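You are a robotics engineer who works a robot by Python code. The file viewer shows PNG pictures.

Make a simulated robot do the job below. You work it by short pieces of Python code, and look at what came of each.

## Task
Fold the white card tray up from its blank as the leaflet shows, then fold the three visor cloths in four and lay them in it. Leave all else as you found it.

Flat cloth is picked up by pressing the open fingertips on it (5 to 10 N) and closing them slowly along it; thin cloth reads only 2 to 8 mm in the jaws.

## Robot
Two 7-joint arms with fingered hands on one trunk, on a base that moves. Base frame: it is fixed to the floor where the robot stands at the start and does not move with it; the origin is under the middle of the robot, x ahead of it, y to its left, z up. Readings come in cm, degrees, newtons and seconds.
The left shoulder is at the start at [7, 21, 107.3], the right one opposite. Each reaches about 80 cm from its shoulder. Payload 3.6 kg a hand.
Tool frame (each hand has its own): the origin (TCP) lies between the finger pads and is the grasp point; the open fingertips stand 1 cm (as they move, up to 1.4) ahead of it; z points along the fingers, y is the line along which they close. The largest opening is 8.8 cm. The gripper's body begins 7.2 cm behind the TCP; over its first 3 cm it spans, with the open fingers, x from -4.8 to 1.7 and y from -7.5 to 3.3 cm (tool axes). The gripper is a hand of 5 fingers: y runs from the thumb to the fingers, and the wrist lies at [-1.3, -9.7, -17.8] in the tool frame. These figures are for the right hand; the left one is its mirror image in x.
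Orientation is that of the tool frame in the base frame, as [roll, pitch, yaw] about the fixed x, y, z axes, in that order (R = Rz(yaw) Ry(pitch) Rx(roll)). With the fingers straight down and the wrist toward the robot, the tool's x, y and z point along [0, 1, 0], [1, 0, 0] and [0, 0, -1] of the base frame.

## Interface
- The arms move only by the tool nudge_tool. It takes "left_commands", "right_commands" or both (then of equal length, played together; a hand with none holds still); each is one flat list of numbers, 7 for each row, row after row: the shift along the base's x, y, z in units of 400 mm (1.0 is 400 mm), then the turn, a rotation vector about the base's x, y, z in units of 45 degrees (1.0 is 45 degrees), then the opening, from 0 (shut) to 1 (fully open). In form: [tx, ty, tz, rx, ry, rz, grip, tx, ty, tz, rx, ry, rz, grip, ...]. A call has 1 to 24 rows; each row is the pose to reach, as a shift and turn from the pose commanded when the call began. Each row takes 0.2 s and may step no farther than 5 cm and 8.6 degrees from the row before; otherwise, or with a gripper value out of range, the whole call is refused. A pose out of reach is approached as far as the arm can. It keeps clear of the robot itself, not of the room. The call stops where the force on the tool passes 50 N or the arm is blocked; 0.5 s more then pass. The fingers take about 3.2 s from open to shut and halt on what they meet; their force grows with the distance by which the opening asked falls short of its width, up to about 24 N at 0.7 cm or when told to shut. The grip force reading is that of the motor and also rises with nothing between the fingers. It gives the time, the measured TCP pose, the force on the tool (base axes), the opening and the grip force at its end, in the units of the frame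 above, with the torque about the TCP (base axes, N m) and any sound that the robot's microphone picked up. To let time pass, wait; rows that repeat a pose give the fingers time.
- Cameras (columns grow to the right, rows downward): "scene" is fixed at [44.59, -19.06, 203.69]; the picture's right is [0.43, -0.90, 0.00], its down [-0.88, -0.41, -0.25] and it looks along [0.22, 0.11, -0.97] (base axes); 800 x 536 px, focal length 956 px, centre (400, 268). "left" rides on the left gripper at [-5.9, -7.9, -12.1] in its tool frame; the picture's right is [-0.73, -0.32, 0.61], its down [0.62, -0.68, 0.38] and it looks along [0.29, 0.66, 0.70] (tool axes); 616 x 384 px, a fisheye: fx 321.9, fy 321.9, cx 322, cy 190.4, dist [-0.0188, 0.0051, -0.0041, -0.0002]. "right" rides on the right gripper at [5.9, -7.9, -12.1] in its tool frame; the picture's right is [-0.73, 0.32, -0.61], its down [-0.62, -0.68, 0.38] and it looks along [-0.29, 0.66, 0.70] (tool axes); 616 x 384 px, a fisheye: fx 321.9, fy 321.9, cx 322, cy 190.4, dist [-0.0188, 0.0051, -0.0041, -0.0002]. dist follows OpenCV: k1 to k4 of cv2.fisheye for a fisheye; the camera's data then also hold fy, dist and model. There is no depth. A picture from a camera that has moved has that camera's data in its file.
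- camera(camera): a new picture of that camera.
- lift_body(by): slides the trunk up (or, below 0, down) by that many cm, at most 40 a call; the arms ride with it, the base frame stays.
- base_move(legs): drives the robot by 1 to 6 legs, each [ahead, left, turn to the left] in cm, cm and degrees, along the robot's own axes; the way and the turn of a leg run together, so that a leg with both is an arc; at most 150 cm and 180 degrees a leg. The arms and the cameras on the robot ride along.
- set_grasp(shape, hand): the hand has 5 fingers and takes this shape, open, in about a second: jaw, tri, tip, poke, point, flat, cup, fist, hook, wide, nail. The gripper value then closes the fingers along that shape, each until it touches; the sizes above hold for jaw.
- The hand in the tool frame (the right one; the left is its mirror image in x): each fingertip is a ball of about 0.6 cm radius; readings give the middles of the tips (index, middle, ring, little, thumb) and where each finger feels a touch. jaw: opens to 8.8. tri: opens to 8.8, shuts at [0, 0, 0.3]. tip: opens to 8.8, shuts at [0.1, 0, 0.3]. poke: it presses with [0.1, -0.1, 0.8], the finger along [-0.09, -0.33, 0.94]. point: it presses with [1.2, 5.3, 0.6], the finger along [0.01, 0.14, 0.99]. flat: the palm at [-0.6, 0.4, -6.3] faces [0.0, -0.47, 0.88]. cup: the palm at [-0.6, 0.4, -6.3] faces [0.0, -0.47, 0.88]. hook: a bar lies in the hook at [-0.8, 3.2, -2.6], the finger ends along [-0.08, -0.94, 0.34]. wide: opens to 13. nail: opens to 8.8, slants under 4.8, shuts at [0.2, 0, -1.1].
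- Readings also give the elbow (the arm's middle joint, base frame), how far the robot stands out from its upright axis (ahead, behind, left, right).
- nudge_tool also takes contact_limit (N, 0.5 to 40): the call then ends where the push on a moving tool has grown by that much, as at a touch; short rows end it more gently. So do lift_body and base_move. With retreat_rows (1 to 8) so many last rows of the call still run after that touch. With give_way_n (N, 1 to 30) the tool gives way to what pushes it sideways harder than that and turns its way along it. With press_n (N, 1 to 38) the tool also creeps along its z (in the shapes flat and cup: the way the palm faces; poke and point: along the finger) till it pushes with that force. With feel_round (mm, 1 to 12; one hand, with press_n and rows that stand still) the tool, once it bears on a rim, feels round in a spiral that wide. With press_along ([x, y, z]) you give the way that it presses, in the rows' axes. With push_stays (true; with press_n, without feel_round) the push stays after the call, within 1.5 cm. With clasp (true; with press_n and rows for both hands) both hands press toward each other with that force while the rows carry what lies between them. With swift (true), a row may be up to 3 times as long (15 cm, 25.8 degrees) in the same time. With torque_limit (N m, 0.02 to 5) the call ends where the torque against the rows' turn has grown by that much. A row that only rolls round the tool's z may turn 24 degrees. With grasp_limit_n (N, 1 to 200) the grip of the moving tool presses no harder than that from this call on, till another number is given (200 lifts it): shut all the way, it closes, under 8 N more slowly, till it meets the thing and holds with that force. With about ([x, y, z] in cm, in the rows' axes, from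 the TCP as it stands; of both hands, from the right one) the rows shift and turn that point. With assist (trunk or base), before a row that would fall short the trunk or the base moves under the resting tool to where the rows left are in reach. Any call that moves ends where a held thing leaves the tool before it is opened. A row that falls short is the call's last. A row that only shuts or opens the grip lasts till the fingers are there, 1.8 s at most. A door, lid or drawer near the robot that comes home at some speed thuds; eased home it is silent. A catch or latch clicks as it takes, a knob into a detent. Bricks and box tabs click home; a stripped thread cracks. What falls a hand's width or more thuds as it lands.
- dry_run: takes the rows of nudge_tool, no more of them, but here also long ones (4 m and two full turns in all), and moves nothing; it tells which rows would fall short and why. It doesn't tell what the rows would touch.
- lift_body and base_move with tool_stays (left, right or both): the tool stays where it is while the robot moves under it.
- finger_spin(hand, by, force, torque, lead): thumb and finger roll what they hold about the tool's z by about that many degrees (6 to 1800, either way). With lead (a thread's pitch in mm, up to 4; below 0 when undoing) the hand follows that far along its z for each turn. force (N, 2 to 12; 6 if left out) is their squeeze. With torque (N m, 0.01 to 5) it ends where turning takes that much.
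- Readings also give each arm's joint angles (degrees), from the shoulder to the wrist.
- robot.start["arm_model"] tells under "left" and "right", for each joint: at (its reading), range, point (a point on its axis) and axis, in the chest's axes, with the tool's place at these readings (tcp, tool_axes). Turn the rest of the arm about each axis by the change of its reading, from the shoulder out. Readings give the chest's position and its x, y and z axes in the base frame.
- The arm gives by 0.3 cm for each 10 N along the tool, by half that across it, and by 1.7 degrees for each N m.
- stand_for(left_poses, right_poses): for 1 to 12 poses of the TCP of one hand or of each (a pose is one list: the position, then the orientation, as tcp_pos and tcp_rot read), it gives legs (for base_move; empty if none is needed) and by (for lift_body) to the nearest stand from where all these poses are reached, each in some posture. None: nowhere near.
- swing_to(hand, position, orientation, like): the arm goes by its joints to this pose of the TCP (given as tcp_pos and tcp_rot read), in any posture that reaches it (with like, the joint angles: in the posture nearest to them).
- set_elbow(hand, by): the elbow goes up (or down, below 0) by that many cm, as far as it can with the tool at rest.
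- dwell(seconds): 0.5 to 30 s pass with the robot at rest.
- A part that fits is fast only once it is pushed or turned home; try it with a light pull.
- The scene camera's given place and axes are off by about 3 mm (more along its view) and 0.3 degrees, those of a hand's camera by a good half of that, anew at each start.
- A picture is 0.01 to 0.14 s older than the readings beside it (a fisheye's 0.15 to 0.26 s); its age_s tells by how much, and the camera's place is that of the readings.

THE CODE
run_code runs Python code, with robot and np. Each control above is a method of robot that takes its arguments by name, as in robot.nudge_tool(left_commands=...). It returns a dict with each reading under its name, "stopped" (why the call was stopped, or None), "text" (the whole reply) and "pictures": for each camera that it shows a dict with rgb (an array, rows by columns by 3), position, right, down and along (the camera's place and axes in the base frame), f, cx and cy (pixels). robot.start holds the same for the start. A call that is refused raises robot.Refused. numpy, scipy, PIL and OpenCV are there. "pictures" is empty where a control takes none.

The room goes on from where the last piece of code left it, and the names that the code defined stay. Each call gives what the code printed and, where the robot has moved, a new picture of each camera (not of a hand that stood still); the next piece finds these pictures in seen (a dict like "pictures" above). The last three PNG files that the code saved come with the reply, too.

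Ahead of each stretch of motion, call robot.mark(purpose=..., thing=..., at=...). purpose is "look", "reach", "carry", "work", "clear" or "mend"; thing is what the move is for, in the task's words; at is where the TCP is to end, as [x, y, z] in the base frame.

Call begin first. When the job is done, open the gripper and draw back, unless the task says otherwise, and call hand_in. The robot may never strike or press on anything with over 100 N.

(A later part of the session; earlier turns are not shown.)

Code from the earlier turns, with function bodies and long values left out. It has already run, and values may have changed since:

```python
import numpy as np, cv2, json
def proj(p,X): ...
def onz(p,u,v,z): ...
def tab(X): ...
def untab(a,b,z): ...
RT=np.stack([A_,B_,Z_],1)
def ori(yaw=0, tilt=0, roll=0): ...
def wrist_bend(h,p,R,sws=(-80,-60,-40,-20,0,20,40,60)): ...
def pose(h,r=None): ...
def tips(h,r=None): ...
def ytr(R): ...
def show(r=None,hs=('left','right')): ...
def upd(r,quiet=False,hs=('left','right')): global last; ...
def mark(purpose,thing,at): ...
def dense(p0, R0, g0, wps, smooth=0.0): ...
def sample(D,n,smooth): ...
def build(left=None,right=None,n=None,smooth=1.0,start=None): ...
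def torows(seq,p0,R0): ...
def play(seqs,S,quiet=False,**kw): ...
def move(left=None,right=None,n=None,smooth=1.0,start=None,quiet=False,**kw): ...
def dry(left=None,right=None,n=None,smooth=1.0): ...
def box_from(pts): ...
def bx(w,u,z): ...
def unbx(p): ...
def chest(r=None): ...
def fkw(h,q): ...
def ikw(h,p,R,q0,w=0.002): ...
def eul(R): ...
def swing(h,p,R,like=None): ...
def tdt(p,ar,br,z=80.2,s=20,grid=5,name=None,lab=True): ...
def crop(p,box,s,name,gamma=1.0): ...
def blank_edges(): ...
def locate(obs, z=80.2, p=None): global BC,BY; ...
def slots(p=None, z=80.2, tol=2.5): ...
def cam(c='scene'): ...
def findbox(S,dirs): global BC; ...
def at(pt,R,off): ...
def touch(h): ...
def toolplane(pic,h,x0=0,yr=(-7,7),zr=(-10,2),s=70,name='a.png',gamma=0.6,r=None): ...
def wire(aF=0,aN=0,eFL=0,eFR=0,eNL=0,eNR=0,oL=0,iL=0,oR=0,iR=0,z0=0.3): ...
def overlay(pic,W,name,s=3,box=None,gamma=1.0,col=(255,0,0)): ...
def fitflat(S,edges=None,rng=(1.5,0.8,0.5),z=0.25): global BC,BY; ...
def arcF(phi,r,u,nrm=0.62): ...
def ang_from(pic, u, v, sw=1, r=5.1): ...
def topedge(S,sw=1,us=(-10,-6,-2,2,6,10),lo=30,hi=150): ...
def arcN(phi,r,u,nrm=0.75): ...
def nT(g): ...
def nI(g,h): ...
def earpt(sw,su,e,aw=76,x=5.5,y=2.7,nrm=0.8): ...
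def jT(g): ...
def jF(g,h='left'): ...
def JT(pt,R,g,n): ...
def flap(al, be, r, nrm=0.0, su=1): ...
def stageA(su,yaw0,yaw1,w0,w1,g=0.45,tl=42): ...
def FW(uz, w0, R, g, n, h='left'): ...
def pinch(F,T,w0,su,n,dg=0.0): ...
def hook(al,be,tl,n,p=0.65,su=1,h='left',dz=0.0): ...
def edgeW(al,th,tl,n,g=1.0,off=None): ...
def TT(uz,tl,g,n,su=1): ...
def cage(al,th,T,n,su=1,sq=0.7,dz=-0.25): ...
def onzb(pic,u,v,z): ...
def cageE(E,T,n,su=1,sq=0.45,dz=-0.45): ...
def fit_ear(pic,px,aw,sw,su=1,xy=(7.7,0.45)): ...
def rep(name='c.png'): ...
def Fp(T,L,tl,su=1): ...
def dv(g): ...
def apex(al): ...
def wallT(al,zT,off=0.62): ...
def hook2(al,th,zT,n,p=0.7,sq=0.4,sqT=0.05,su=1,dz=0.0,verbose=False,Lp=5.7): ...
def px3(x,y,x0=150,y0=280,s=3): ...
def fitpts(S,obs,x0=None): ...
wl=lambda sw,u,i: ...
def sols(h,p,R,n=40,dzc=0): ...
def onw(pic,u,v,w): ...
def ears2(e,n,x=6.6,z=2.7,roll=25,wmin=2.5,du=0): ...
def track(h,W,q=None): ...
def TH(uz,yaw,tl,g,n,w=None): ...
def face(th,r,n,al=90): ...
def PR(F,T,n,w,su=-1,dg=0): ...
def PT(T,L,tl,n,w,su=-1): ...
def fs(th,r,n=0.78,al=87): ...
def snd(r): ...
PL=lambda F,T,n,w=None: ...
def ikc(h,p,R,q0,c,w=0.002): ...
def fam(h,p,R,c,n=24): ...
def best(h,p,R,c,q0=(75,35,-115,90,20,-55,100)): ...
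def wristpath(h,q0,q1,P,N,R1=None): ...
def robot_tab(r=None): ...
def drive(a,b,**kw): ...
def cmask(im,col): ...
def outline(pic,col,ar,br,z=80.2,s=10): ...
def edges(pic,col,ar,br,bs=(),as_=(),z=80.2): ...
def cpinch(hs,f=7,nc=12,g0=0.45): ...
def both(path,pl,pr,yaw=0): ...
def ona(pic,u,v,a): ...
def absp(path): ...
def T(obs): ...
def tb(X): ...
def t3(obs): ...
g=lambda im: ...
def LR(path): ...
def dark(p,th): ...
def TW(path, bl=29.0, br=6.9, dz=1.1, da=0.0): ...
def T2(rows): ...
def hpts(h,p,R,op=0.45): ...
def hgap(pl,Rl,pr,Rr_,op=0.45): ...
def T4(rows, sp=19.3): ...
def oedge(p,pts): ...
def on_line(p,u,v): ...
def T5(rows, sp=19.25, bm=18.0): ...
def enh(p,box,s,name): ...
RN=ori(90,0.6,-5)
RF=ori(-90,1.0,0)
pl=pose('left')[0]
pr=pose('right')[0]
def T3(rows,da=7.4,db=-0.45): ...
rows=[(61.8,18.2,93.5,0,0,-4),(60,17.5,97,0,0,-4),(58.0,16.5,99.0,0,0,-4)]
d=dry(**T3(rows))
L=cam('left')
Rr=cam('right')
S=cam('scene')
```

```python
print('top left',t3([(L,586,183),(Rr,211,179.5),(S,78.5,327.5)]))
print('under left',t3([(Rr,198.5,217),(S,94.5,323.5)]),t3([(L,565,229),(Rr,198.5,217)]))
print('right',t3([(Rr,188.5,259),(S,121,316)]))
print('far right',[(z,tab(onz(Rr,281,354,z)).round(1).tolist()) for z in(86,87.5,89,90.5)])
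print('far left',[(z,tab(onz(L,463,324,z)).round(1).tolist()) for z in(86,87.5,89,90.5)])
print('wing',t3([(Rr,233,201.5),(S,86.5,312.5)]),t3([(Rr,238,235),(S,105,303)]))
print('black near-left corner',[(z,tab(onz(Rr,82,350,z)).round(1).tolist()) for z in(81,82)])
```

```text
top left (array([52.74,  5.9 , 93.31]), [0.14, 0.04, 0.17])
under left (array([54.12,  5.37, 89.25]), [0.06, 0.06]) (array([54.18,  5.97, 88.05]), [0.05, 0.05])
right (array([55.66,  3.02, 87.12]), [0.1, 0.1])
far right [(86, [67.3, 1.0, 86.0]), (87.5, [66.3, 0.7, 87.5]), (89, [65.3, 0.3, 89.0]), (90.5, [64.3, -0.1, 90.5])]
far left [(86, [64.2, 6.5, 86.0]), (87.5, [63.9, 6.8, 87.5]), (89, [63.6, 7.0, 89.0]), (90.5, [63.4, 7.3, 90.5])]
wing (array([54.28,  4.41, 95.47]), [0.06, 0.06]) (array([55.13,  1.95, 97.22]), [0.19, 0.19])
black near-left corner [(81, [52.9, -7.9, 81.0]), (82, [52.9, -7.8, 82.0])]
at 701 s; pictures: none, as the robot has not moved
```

```python
def repose(pic,h,p,R):
    p0,R0=pose(h); q=dict(pic); dR=R@R0.T
    q['position']=untab(*(p+dR@(tab(np.array(pic['position']))-p0)))
    for k in('right','down','along'): q[k]=RT@dR@RT.T@np.array(pic[k])
    return q
Rold=repose(Rr,'right',np.array([56.11,-19.3,90.41]),ori(90.2,1.7,-5.0)); Lold=repose(L,'left',np.array([63.7,-19.56,90.45]),ori(-90,1.3,-0.2))
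print('black near fold corner',t3([(Rold,223.5,244.5),(S,292,345.5)]))
print('black far fold corner',t3([(Lold,376,331),(S,294,257)]))
print('blue far fold corner',t3([(Lold,369,321),(S,307.5,252.5)]),'blue near fold',t3([(Rold,237,301),(S,313,325.5)]))
rows=[(58.0,-1.5,98.9,0,0,-4),(58.0,-5.0,97.2,0,0,-4),(58.0,-5.3,95.0,0,0,-3),(58.0,-4.2,93.2,0,0,-3)]
d=dry(**T3(rows))
if d['text'].startswith('every'):
    r=move(**T3(rows))
L=cam('left');Rr=cam('right');S=cam('scene')
enh(Rr,(100,130,420,384),3.5,'r.png')
enh(L,(280,130,616,384),3,'l.png')
enh(S,(120,210,360,380),4,'s.png')
```

```text
black near fold corner (array([ 54.48, -17.98,  82.36]), [0.1, 0.1])
black far fold corner (array([ 66.07, -17.1 ,  83.97]), [0.19, 0.19])
blue far fold corner (array([ 67.23, -18.59,  82.05]), [0.09, 0.09]) blue near fold (array([ 57.63, -20.31,  81.21]), [0.02, 0.02])
14 rows: every row is in reach
left fingertips at the last pose, as now bent (base frame): [[62.6, 17.2, 92.8], [63.7, 19.0, 93.3], [65.1, 19.1, 93.1], [66.4, 19.5, 94.2], [62.3, 18.1, 93.3]]
right fingertips at the last pose, as now bent (base frame): [[55.0, 16.9, 92.9], [56.5, 17.3, 93.1], [57.9, 17.5, 93.3], [58.9, 17.9, 94.5], [55.7, 16.5, 93.3]]
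t 705.1 stopped None | robot [13.48, 0.35, 20.7] chest z 121.65
  * left joints allow a turn about the tool's z of [50.0, -30.0]
  * right joints allow a turn about the tool's z of [170.0, -80.0]
  left [65.39 -4.74 93.2 ] [-90.1   1.1   0. ] F [-0.4 -0.4 -0.8] w 0.25 gf 24.0 elb [ 50.  24. 126.] q [102, 18, -129, 82, -29, 32, 113]
  right [58.02 -4.26 93.19] [90.1  0.7 -5.2] F [-1.1 -0.4  0.3] w 0.19 gf 24.1 elb [ 48. -32. 132.] q [116, 16, -144, 106, -4, 9, 94]
at 705 s; pictures: scene, right, left, r.png, l.png, s.png
```

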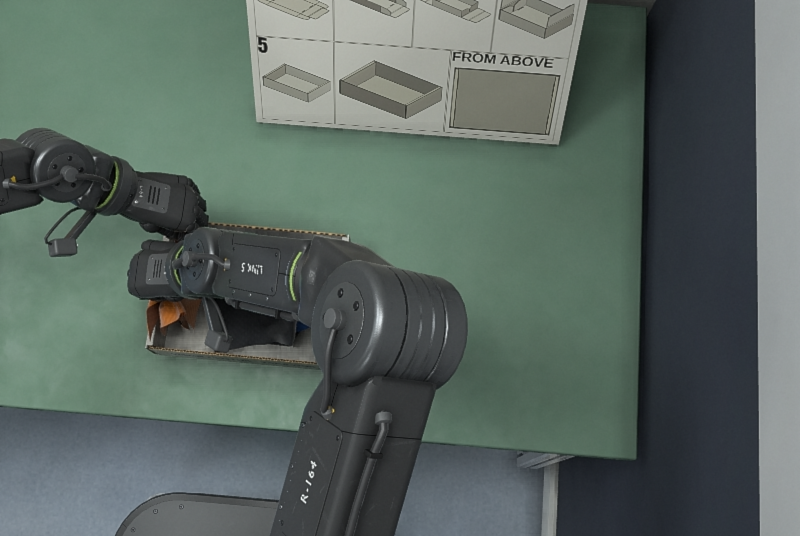

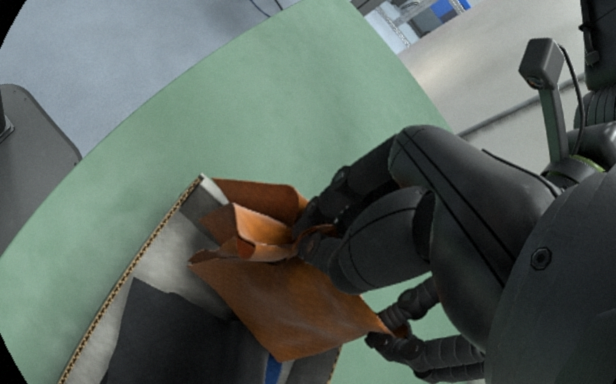

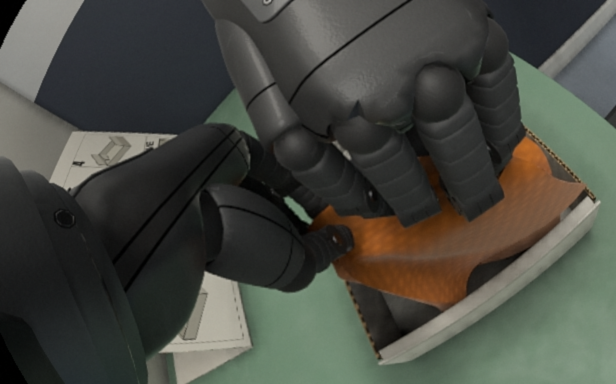

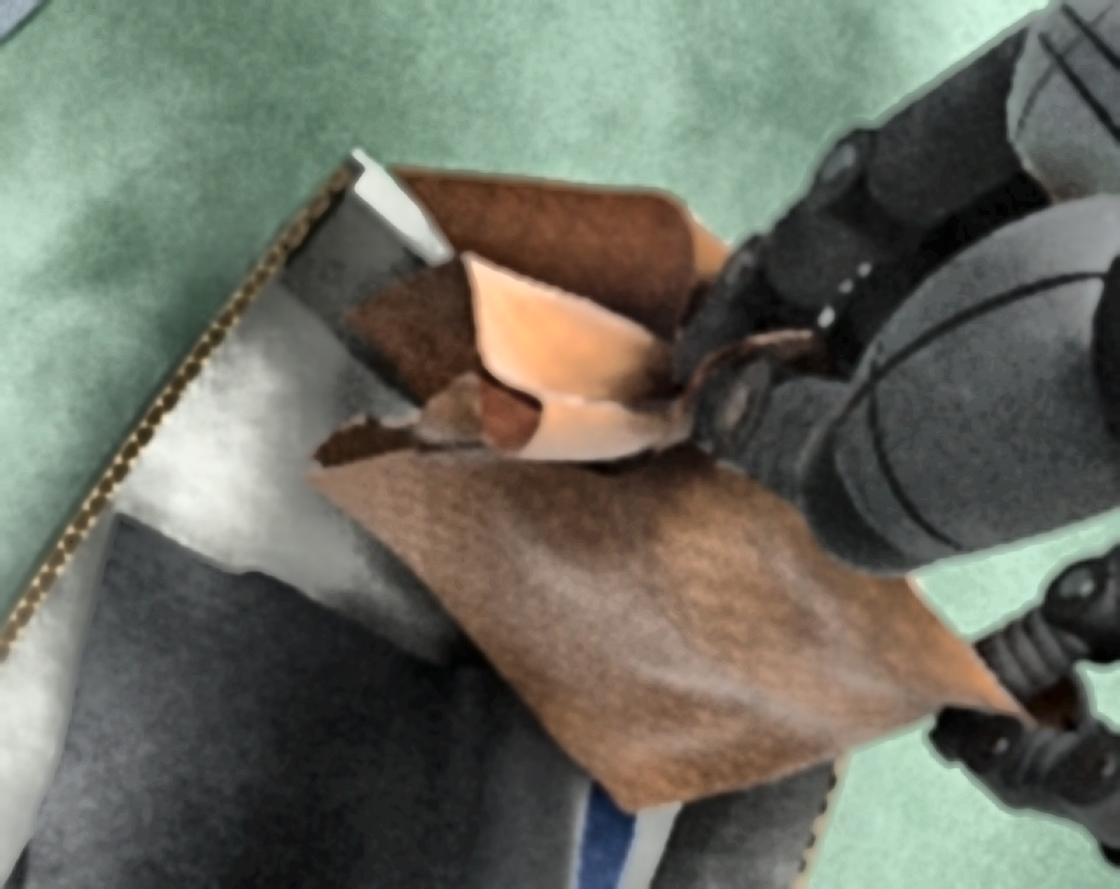

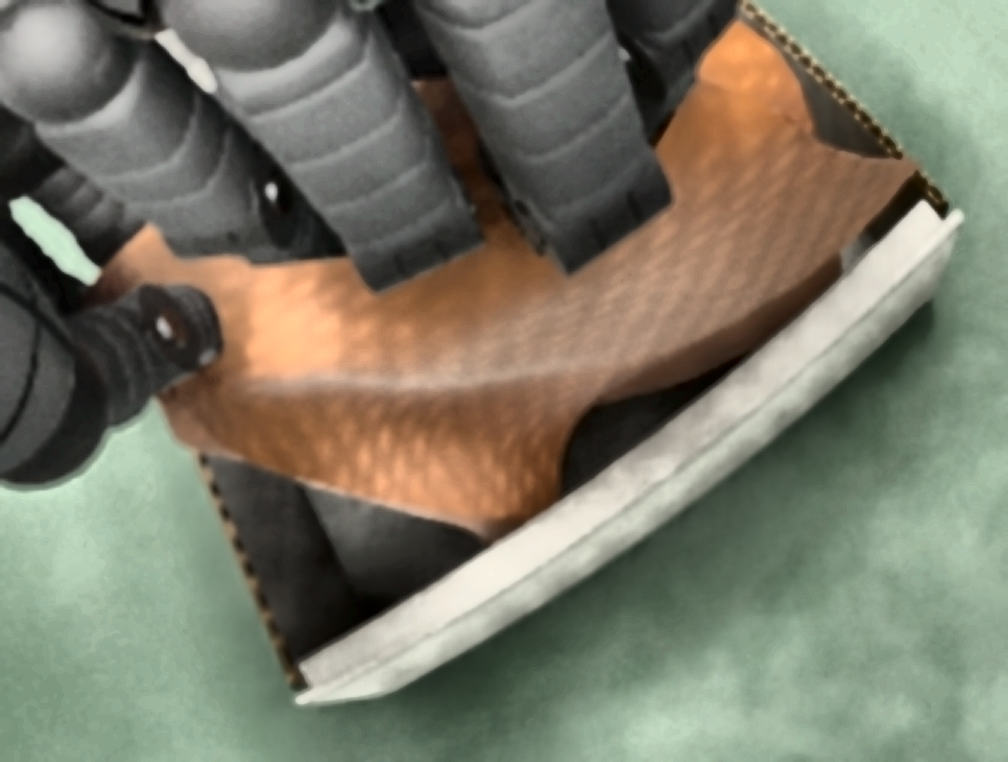

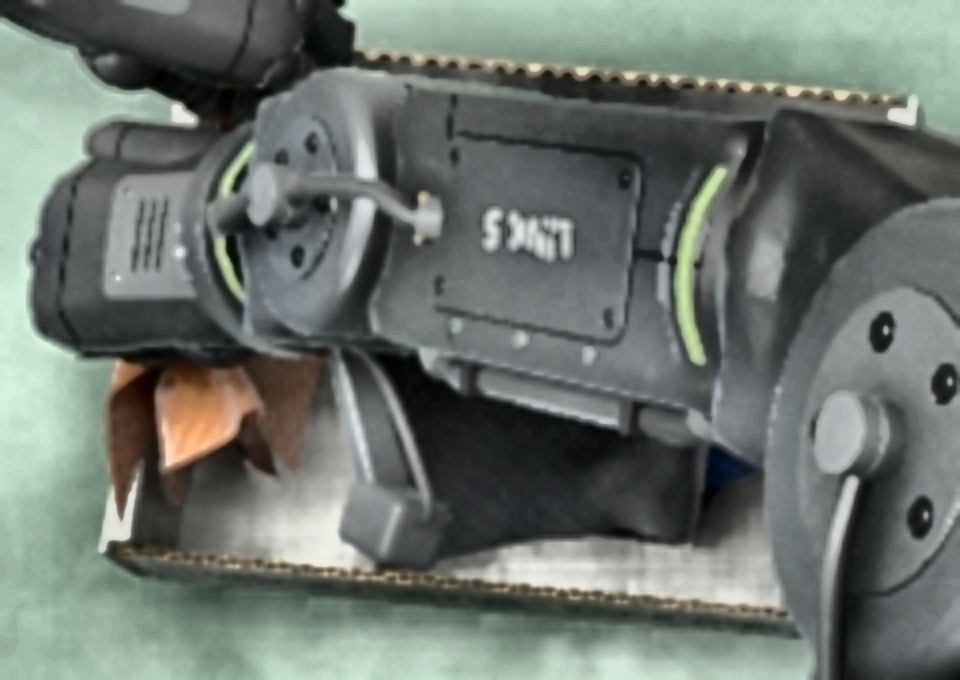

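```python
def T6(rows,sp=7.41):
    # rows: (a,b,z of near pinch, db,dz of far pinch, lean, g, n)
    WL=[];WR=[]
    for a,b,z,db,dz,t,gg,n in rows:
        da=np.sqrt(sp**2-db**2-dz**2)
        WL.append((np.array([a+da,b+db,z+dz]),ori(-90,-t+1.0,0),gg,n));WR.append((np.array([a,b,z]),ori(90,t+0.6,-5),gg,n))
    return dict(left=WL,right=WR)
rows=[(57.9,-4.9,92.1,-0.6,1.0,2,0,-3),(57.9,-8.0,90.9,-0.9,1.5,6,0,-5),(58.3,-10.0,89.0,-1.0,1.5,10,0,-4)]
W=T6(rows); print([hgap(a[0],a[1],b[0],b[1],0)[0] for a,b in zip(W['left'],W['right'])])
d=dry(**W)
if d['text'].startswith('every'):
    r=move(**W)
L=cam('left');Rr=cam('right');S=cam('scene')
enh(Rr,(100,130,420,384),3.5,'r.png')
enh(L,(280,130,616,384),3,'l.png')
enh(S,(120,210,360,380),4,'s.png')
```

```text
[1.7, 1.7, 1.7]
12 rows: every row is in reach
left fingertips at the last pose, as now bent (base frame): [[64.9, 11.4, 89.9], [65.9, 13.1, 90.6], [67.4, 13.3, 90.4], [68.7, 13.5, 91.4], [64.6, 12.3, 90.6]]
right fingertips at the last pose, as now bent (base frame): [[57.3, 11.7, 88.8], [58.7, 12.1, 89.0], [60.2, 12.2, 89.1], [61.2, 12.4, 90.3], [57.9, 11.2, 89.1]]
t 709.1 stopped None | robot [13.48, 0.35, 20.7] chest z 121.61
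  * left joints allow a turn about the tool's z of [40.0, -20.0]
  * right joints allow a turn about the tool's z of [160.0, -60.0]
  left [ 65.45 -10.98  90.45] [-90.   -9.2  -0.1] F [-0.6  0.2 -0.7] w 0.25 gf 24.0 elb [ 51.  16. 123.] q [96, 4, -125, 69, -47, 38, 133]
  right [58.3  -9.92 89.01] [90.1 10.6 -4.8] F [-1.2 -1.  -0.1] w 0.19 gf 24.5 elb [ 46. -41. 124.] q [100, 35, -137, 104, -10, 15, 80]
at 709 s; pictures: scene, right, left, r.png, l.png, s.png
```

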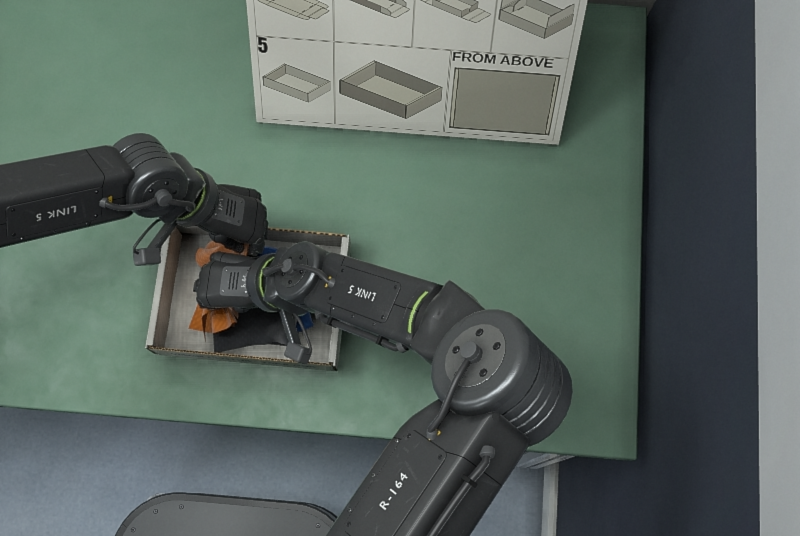

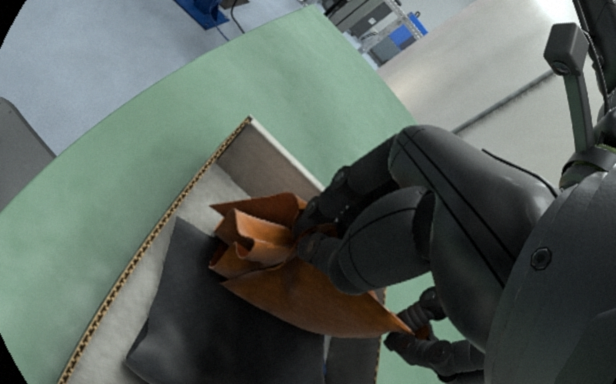

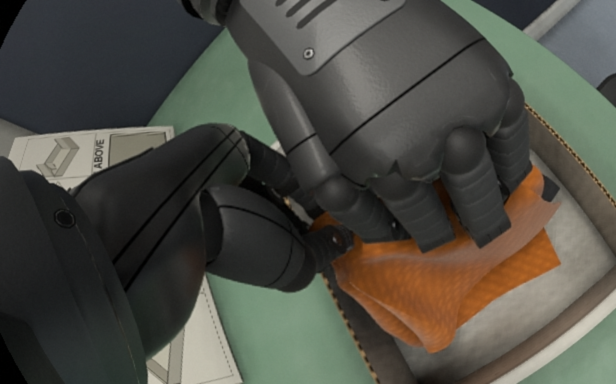

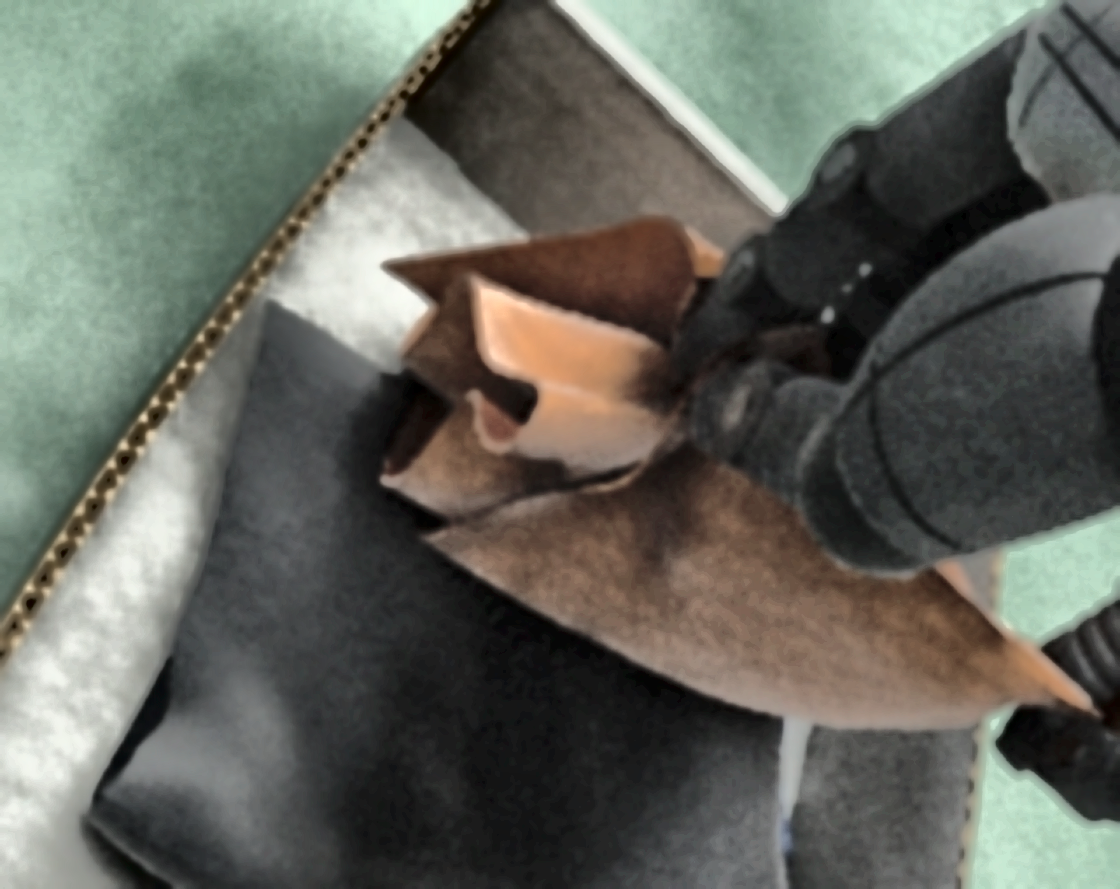

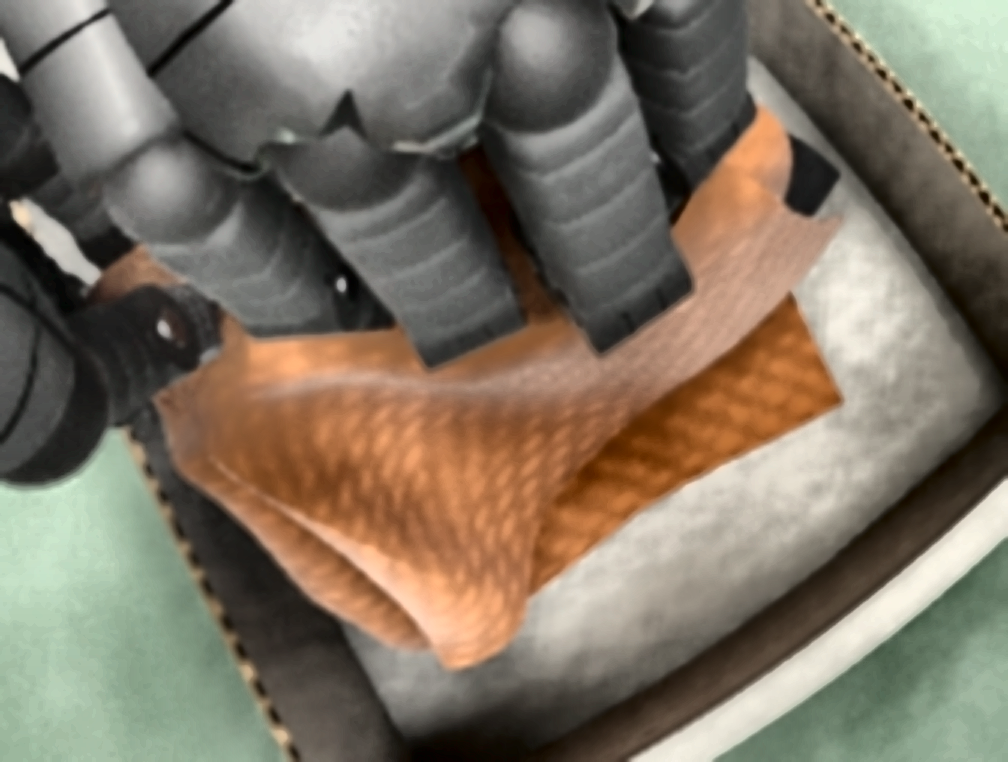

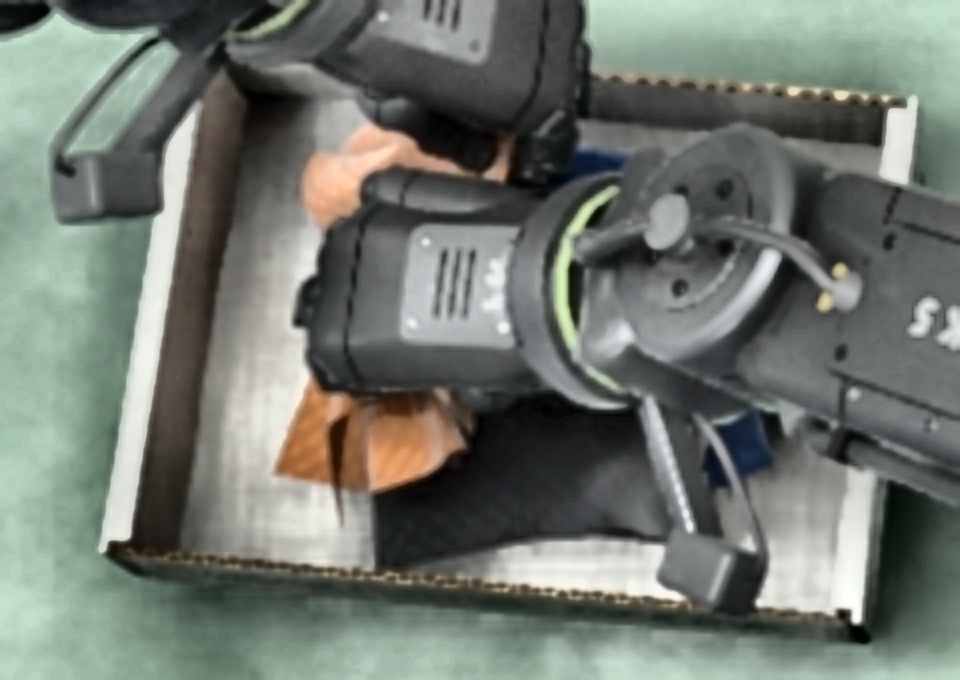

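```python
print('U-left',t3([(L,561,201),(Rr,209,205.5),(S,205.5,341.5)]))
print('D-left',t3([(L,561.5,264.5),(S,188.5,328.3)]))
print('far-left',t3([(L,433,353),(S,199,248)]),t3([(L,455,333),(S,198,263)]))
print('far-right',t3([(L,418,346),(S,206,247)]))
for nm,(u,v) in dict(Dr=(208,268),Ur=(221,284),Dl=(215,232)).items(): print(nm,[(z,tab(onz(Rr,u,v,z))[:2].round(1).tolist(),proj(S,onz(Rr,u,v,z)).round(0).tolist()) for z in (80.5,81.5,82.5,83.5)])
crop(S,(180,290,260,350),12,'s.png',0.6)
crop(Rr,(190,180,310,310),8,'r.png',0.6)
```

```text
U-left (array([53.96, -7.03, 83.21]), [0.07, 0.04, 0.09])
D-left (array([55.94, -3.94, 80.68]), [0.13, 0.13])
far-left (array([66.82, -3.98, 80.66]), [0.11, 0.11]) (array([64.32, -4.51, 82.43]), [0.11, 0.11])
far-right (array([66.95, -5.08, 81.75]), [0.09, 0.09])
Dr [(80.5, [56.6, -9.1], [228.0, 327.0]), (81.5, [56.3, -9.7], [231.0, 328.0]), (82.5, [56.0, -10.3], [233.0, 329.0]), (83.5, [55.8, -10.9], [236.0, 331.0])]
Ur [(80.5, [57.9, -9.5], [232.0, 318.0]), (81.5, [57.6, -10.1], [235.0, 319.0]), (82.5, [57.2, -10.6], [237.0, 321.0]), (83.5, [56.9, -11.2], [240.0, 322.0])]
Dl [(80.5, [55.8, -6.4], [206.0, 332.0]), (81.5, [55.5, -7.1], [210.0, 333.0]), (82.5, [55.3, -7.8], [214.0, 333.0]), (83.5, [55.1, -8.6], [218.0, 334.0])]
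at 709 s; pictures: s.png, r.png
```

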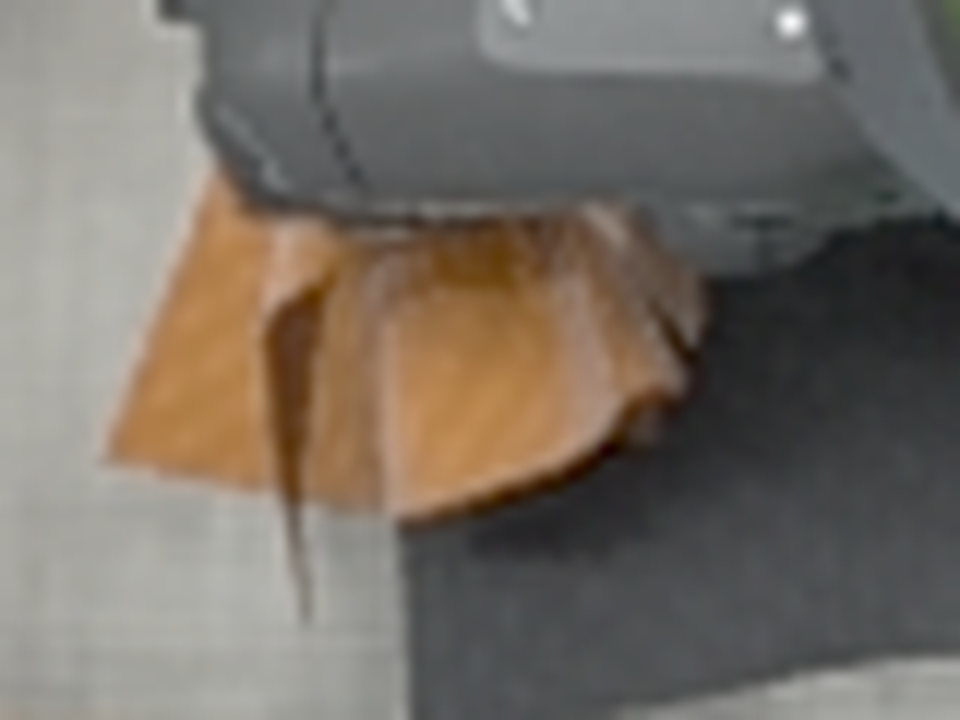

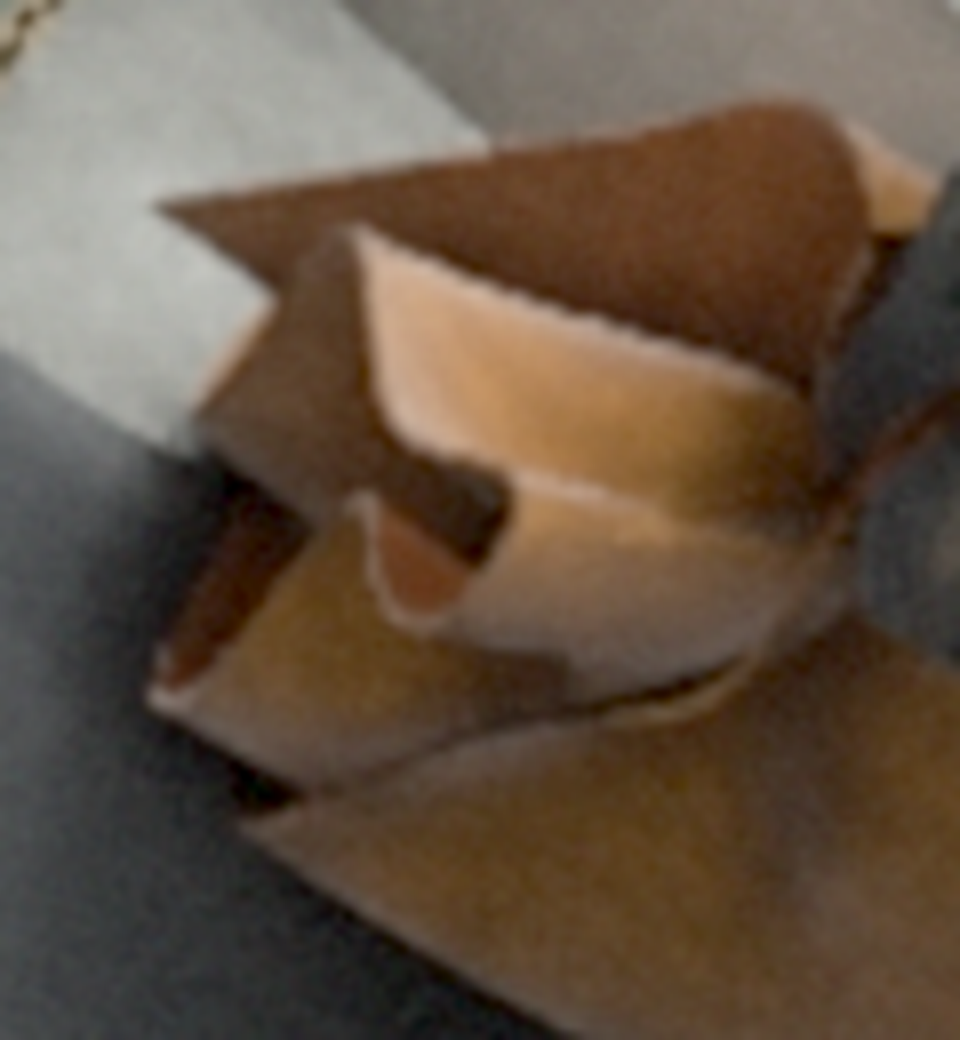

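```python
rows=[(59.1,-9.3,87.1,-1.0,1.4,11,0,-4),(58.5,-11.4,85.8,-0.9,1.3,16,0,-3),(57.8,-13.4,84.7,-0.8,1.3,21,0,-4)]
W=T6(rows)
d=dry(**W)
if d['text'].startswith('every'):
    r=move(**W)
L=cam('left');Rr=cam('right');S=cam('scene')
crop(Rr,(130,150,430,384),3.5,'r.png',0.6)
crop(L,(280,130,616,384),3,'l.png',0.6)
crop(S,(130,210,360,380),4.5,'s.png',0.6)
for h in('left','right'): print(np.round(tips(h),2).tolist())
```

```text
11 rows: every row is in reach
left fingertips at the last pose, as now bent (base frame): [[65.6, 8.3, 85.2], [66.7, 9.9, 86.2], [68.1, 10.2, 85.9], [69.5, 10.2, 86.9], [65.3, 9.1, 86.1]]
right fingertips at the last pose, as now bent (base frame): [[58.0, 8.3, 84.6], [59.5, 8.5, 84.8], [60.9, 8.7, 84.9], [62.1, 8.7, 86.0], [58.7, 7.8, 84.8]]
t 712.0 stopped None | robot [13.48, 0.35, 20.7] chest z 121.65
  * left joints allow a turn about the tool's z of [20.0, -20.0]
  * right joints allow a turn about the tool's z of [120.0, -70.0]
  left [ 65.11 -14.25  86.03] [-90.1 -19.8   0. ] F [-1.1  0.5 -0.4] w 0.25 gf 24.1 elb [ 50.  10. 118.] q [85, -8, -117, 53, -66, 52, 143]
  right [ 57.8  -13.44  84.67] [90.  21.8 -5.1] F [-1.1 -0.3 -0.1] w 0.19 gf 24.1 elb [ 42. -46. 116.] q [79, 48, -120, 96, -9, 26, 63]
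[[64.25, -15.33, 85.14], [65.94, -14.13, 86.24], [67.38, -14.59, 85.79], [68.76, -14.94, 86.87], [64.39, -14.46, 86.1]]
[[57.19, -12.75, 84.62], [58.7, -12.87, 84.73], [60.07, -13.3, 84.8], [61.16, -13.72, 85.94], [57.69, -13.43, 84.74]]
at 712 s; pictures: scene, right, left, r.png, l.png, s.png
```

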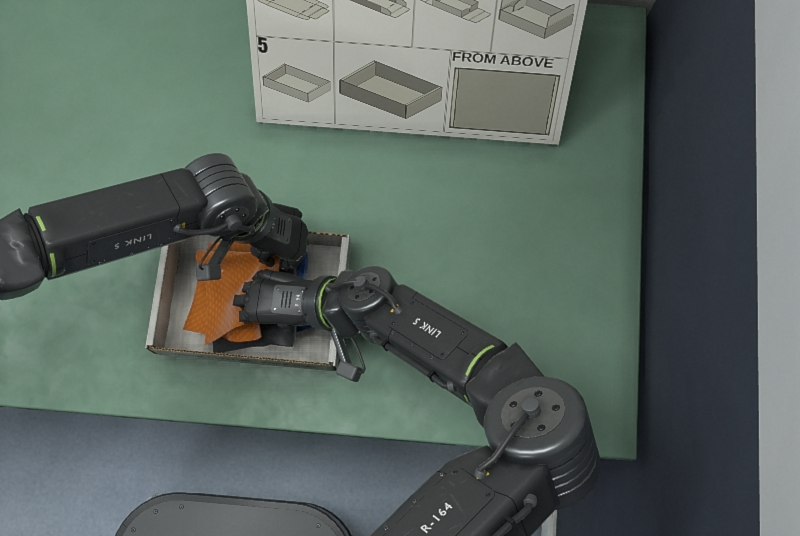

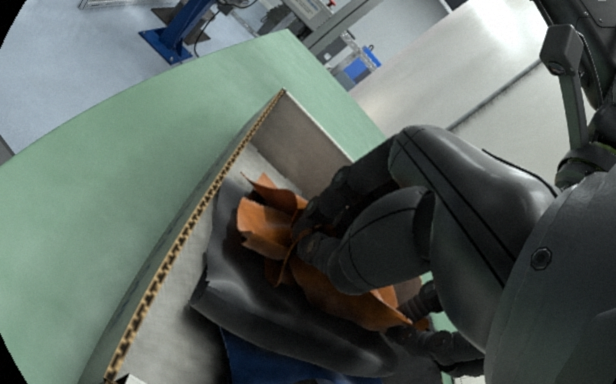

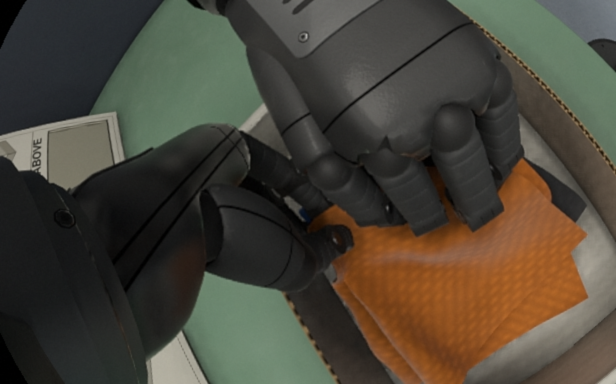

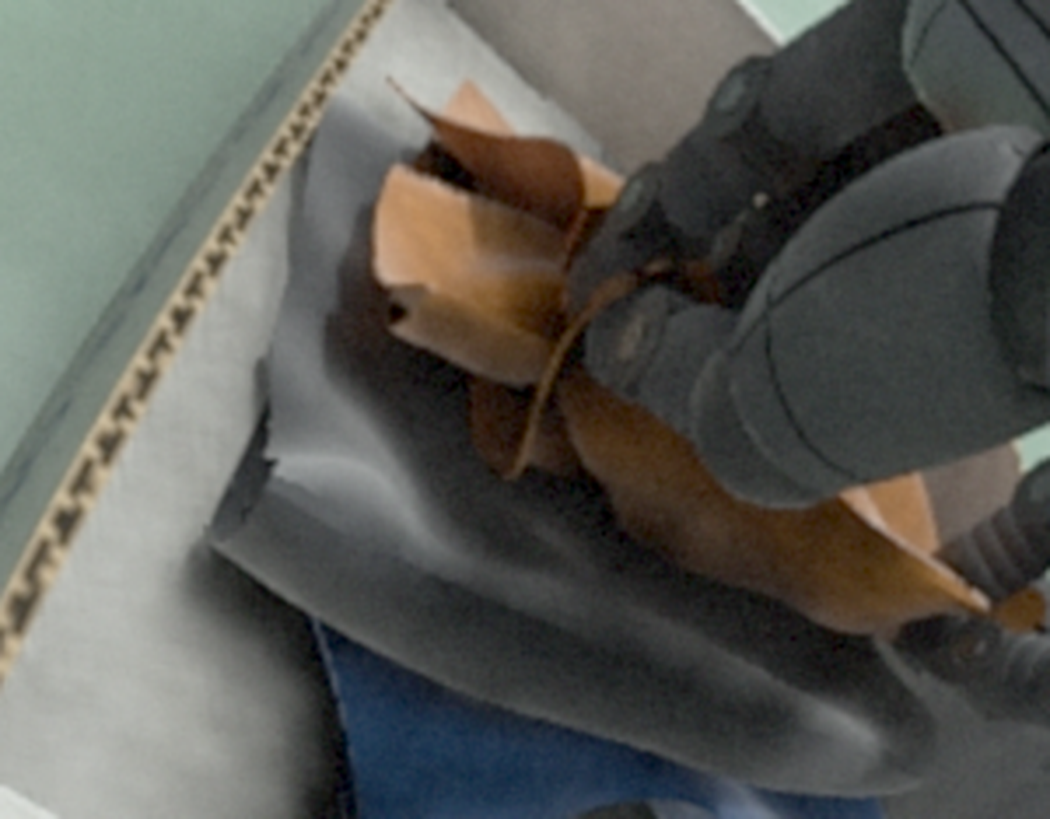

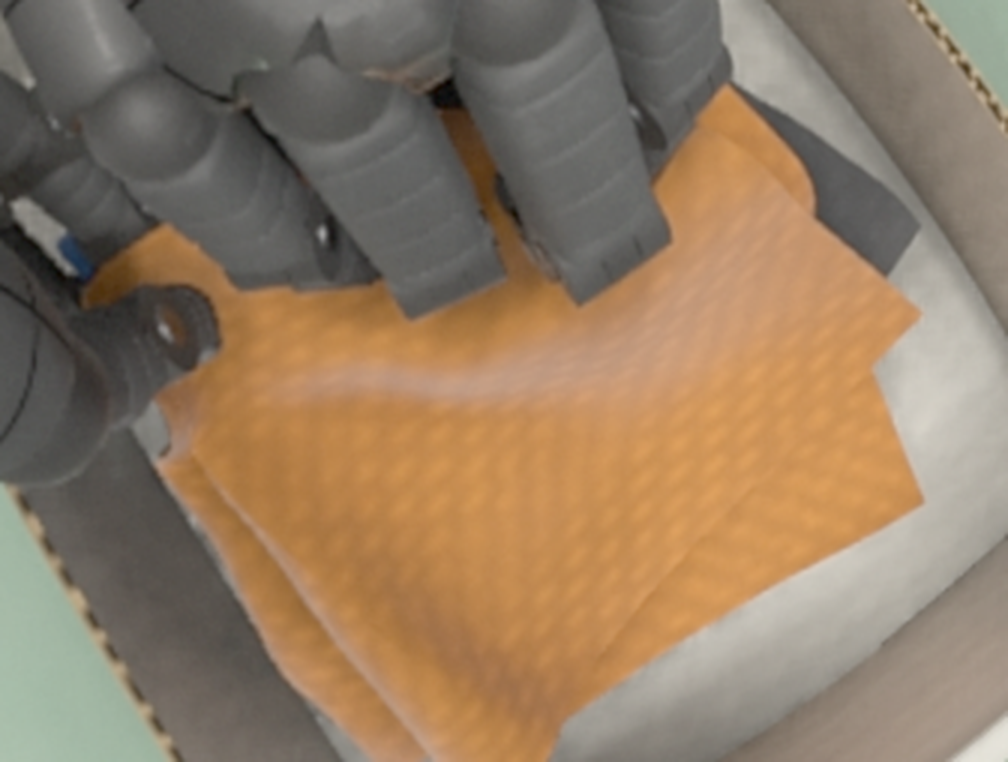

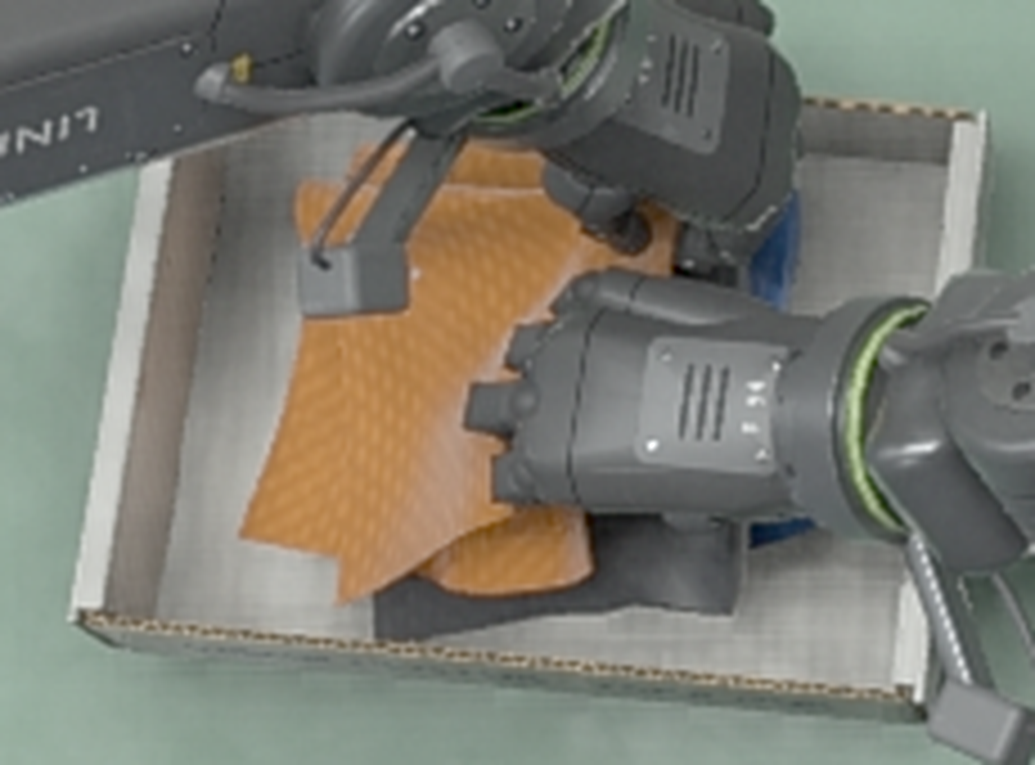

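```python
rows=[(57.8,-13.6,84.8,-0.8,1.2,19,0.15,-3),(57.8,-14.2,85.0,-0.8,1.1,14,0.32,-4),(57.8,-15.8,85.7,-0.6,0.9,7,0.36,-3),(57.6,-17.0,88.0,-0.4,0.5,2,0.42,-3),(57.2,-17.2,92.0,-0.3,0.2,0,0.45,-3)]
W=T6(rows,sp=7.5)
d=dry(**W)
if d['text'].startswith('every'):
    mark('clear','orange visor cloth',(57.2,-17.2,92))
    r=move(**W)
L=cam('left');Rr=cam('right');S=cam('scene')
crop(Rr,(130,100,430,384),3.5,'r.png',0.6)
crop(L,(280,130,616,384),3,'l.png',0.6)
crop(S,(130,210,360,380),4.5,'s.png',0.6)
```

```text
16 rows: every row is in reach
left fingertips at the last pose, as now bent (base frame): [[66.4, 4.9, 91.8], [67.5, 6.8, 92.3], [68.9, 6.9, 92.1], [70.1, 7.3, 93.2], [66.1, 5.9, 92.3]]
right fingertips at the last pose, as now bent (base frame): [[58.8, 4.5, 91.7], [60.3, 4.8, 91.9], [61.7, 5.0, 92.1], [62.7, 5.5, 93.3], [59.5, 4.1, 92.1]]
t 715.6 stopped None | robot [13.48, 0.35, 20.7] chest z 121.67
  * left joints allow a turn about the tool's z of [40.0, -10.0]
  * right joints allow a turn about the tool's z of [0.0, -80.0]
  left [ 64.65 -17.47  92.16] [-89.8   0.5   0.3] F [-0.5  0.4 -1.2] w 3.88 gf 0.0 elb [ 50.  17. 116.] q [79, 5, -96, 67, -76, 47, 143]
  right [ 57.23 -17.13  92.05] [89.7  0.6 -4.8] F [-0.8 -0.5  0.2] w 3.88 gf 0.0 elb [ 43. -43. 130.] q [115, 40, -148, 111, -29, 18, 99]
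at 716 s; pictures: scene, right, left, r.png, l.png, s.png
```

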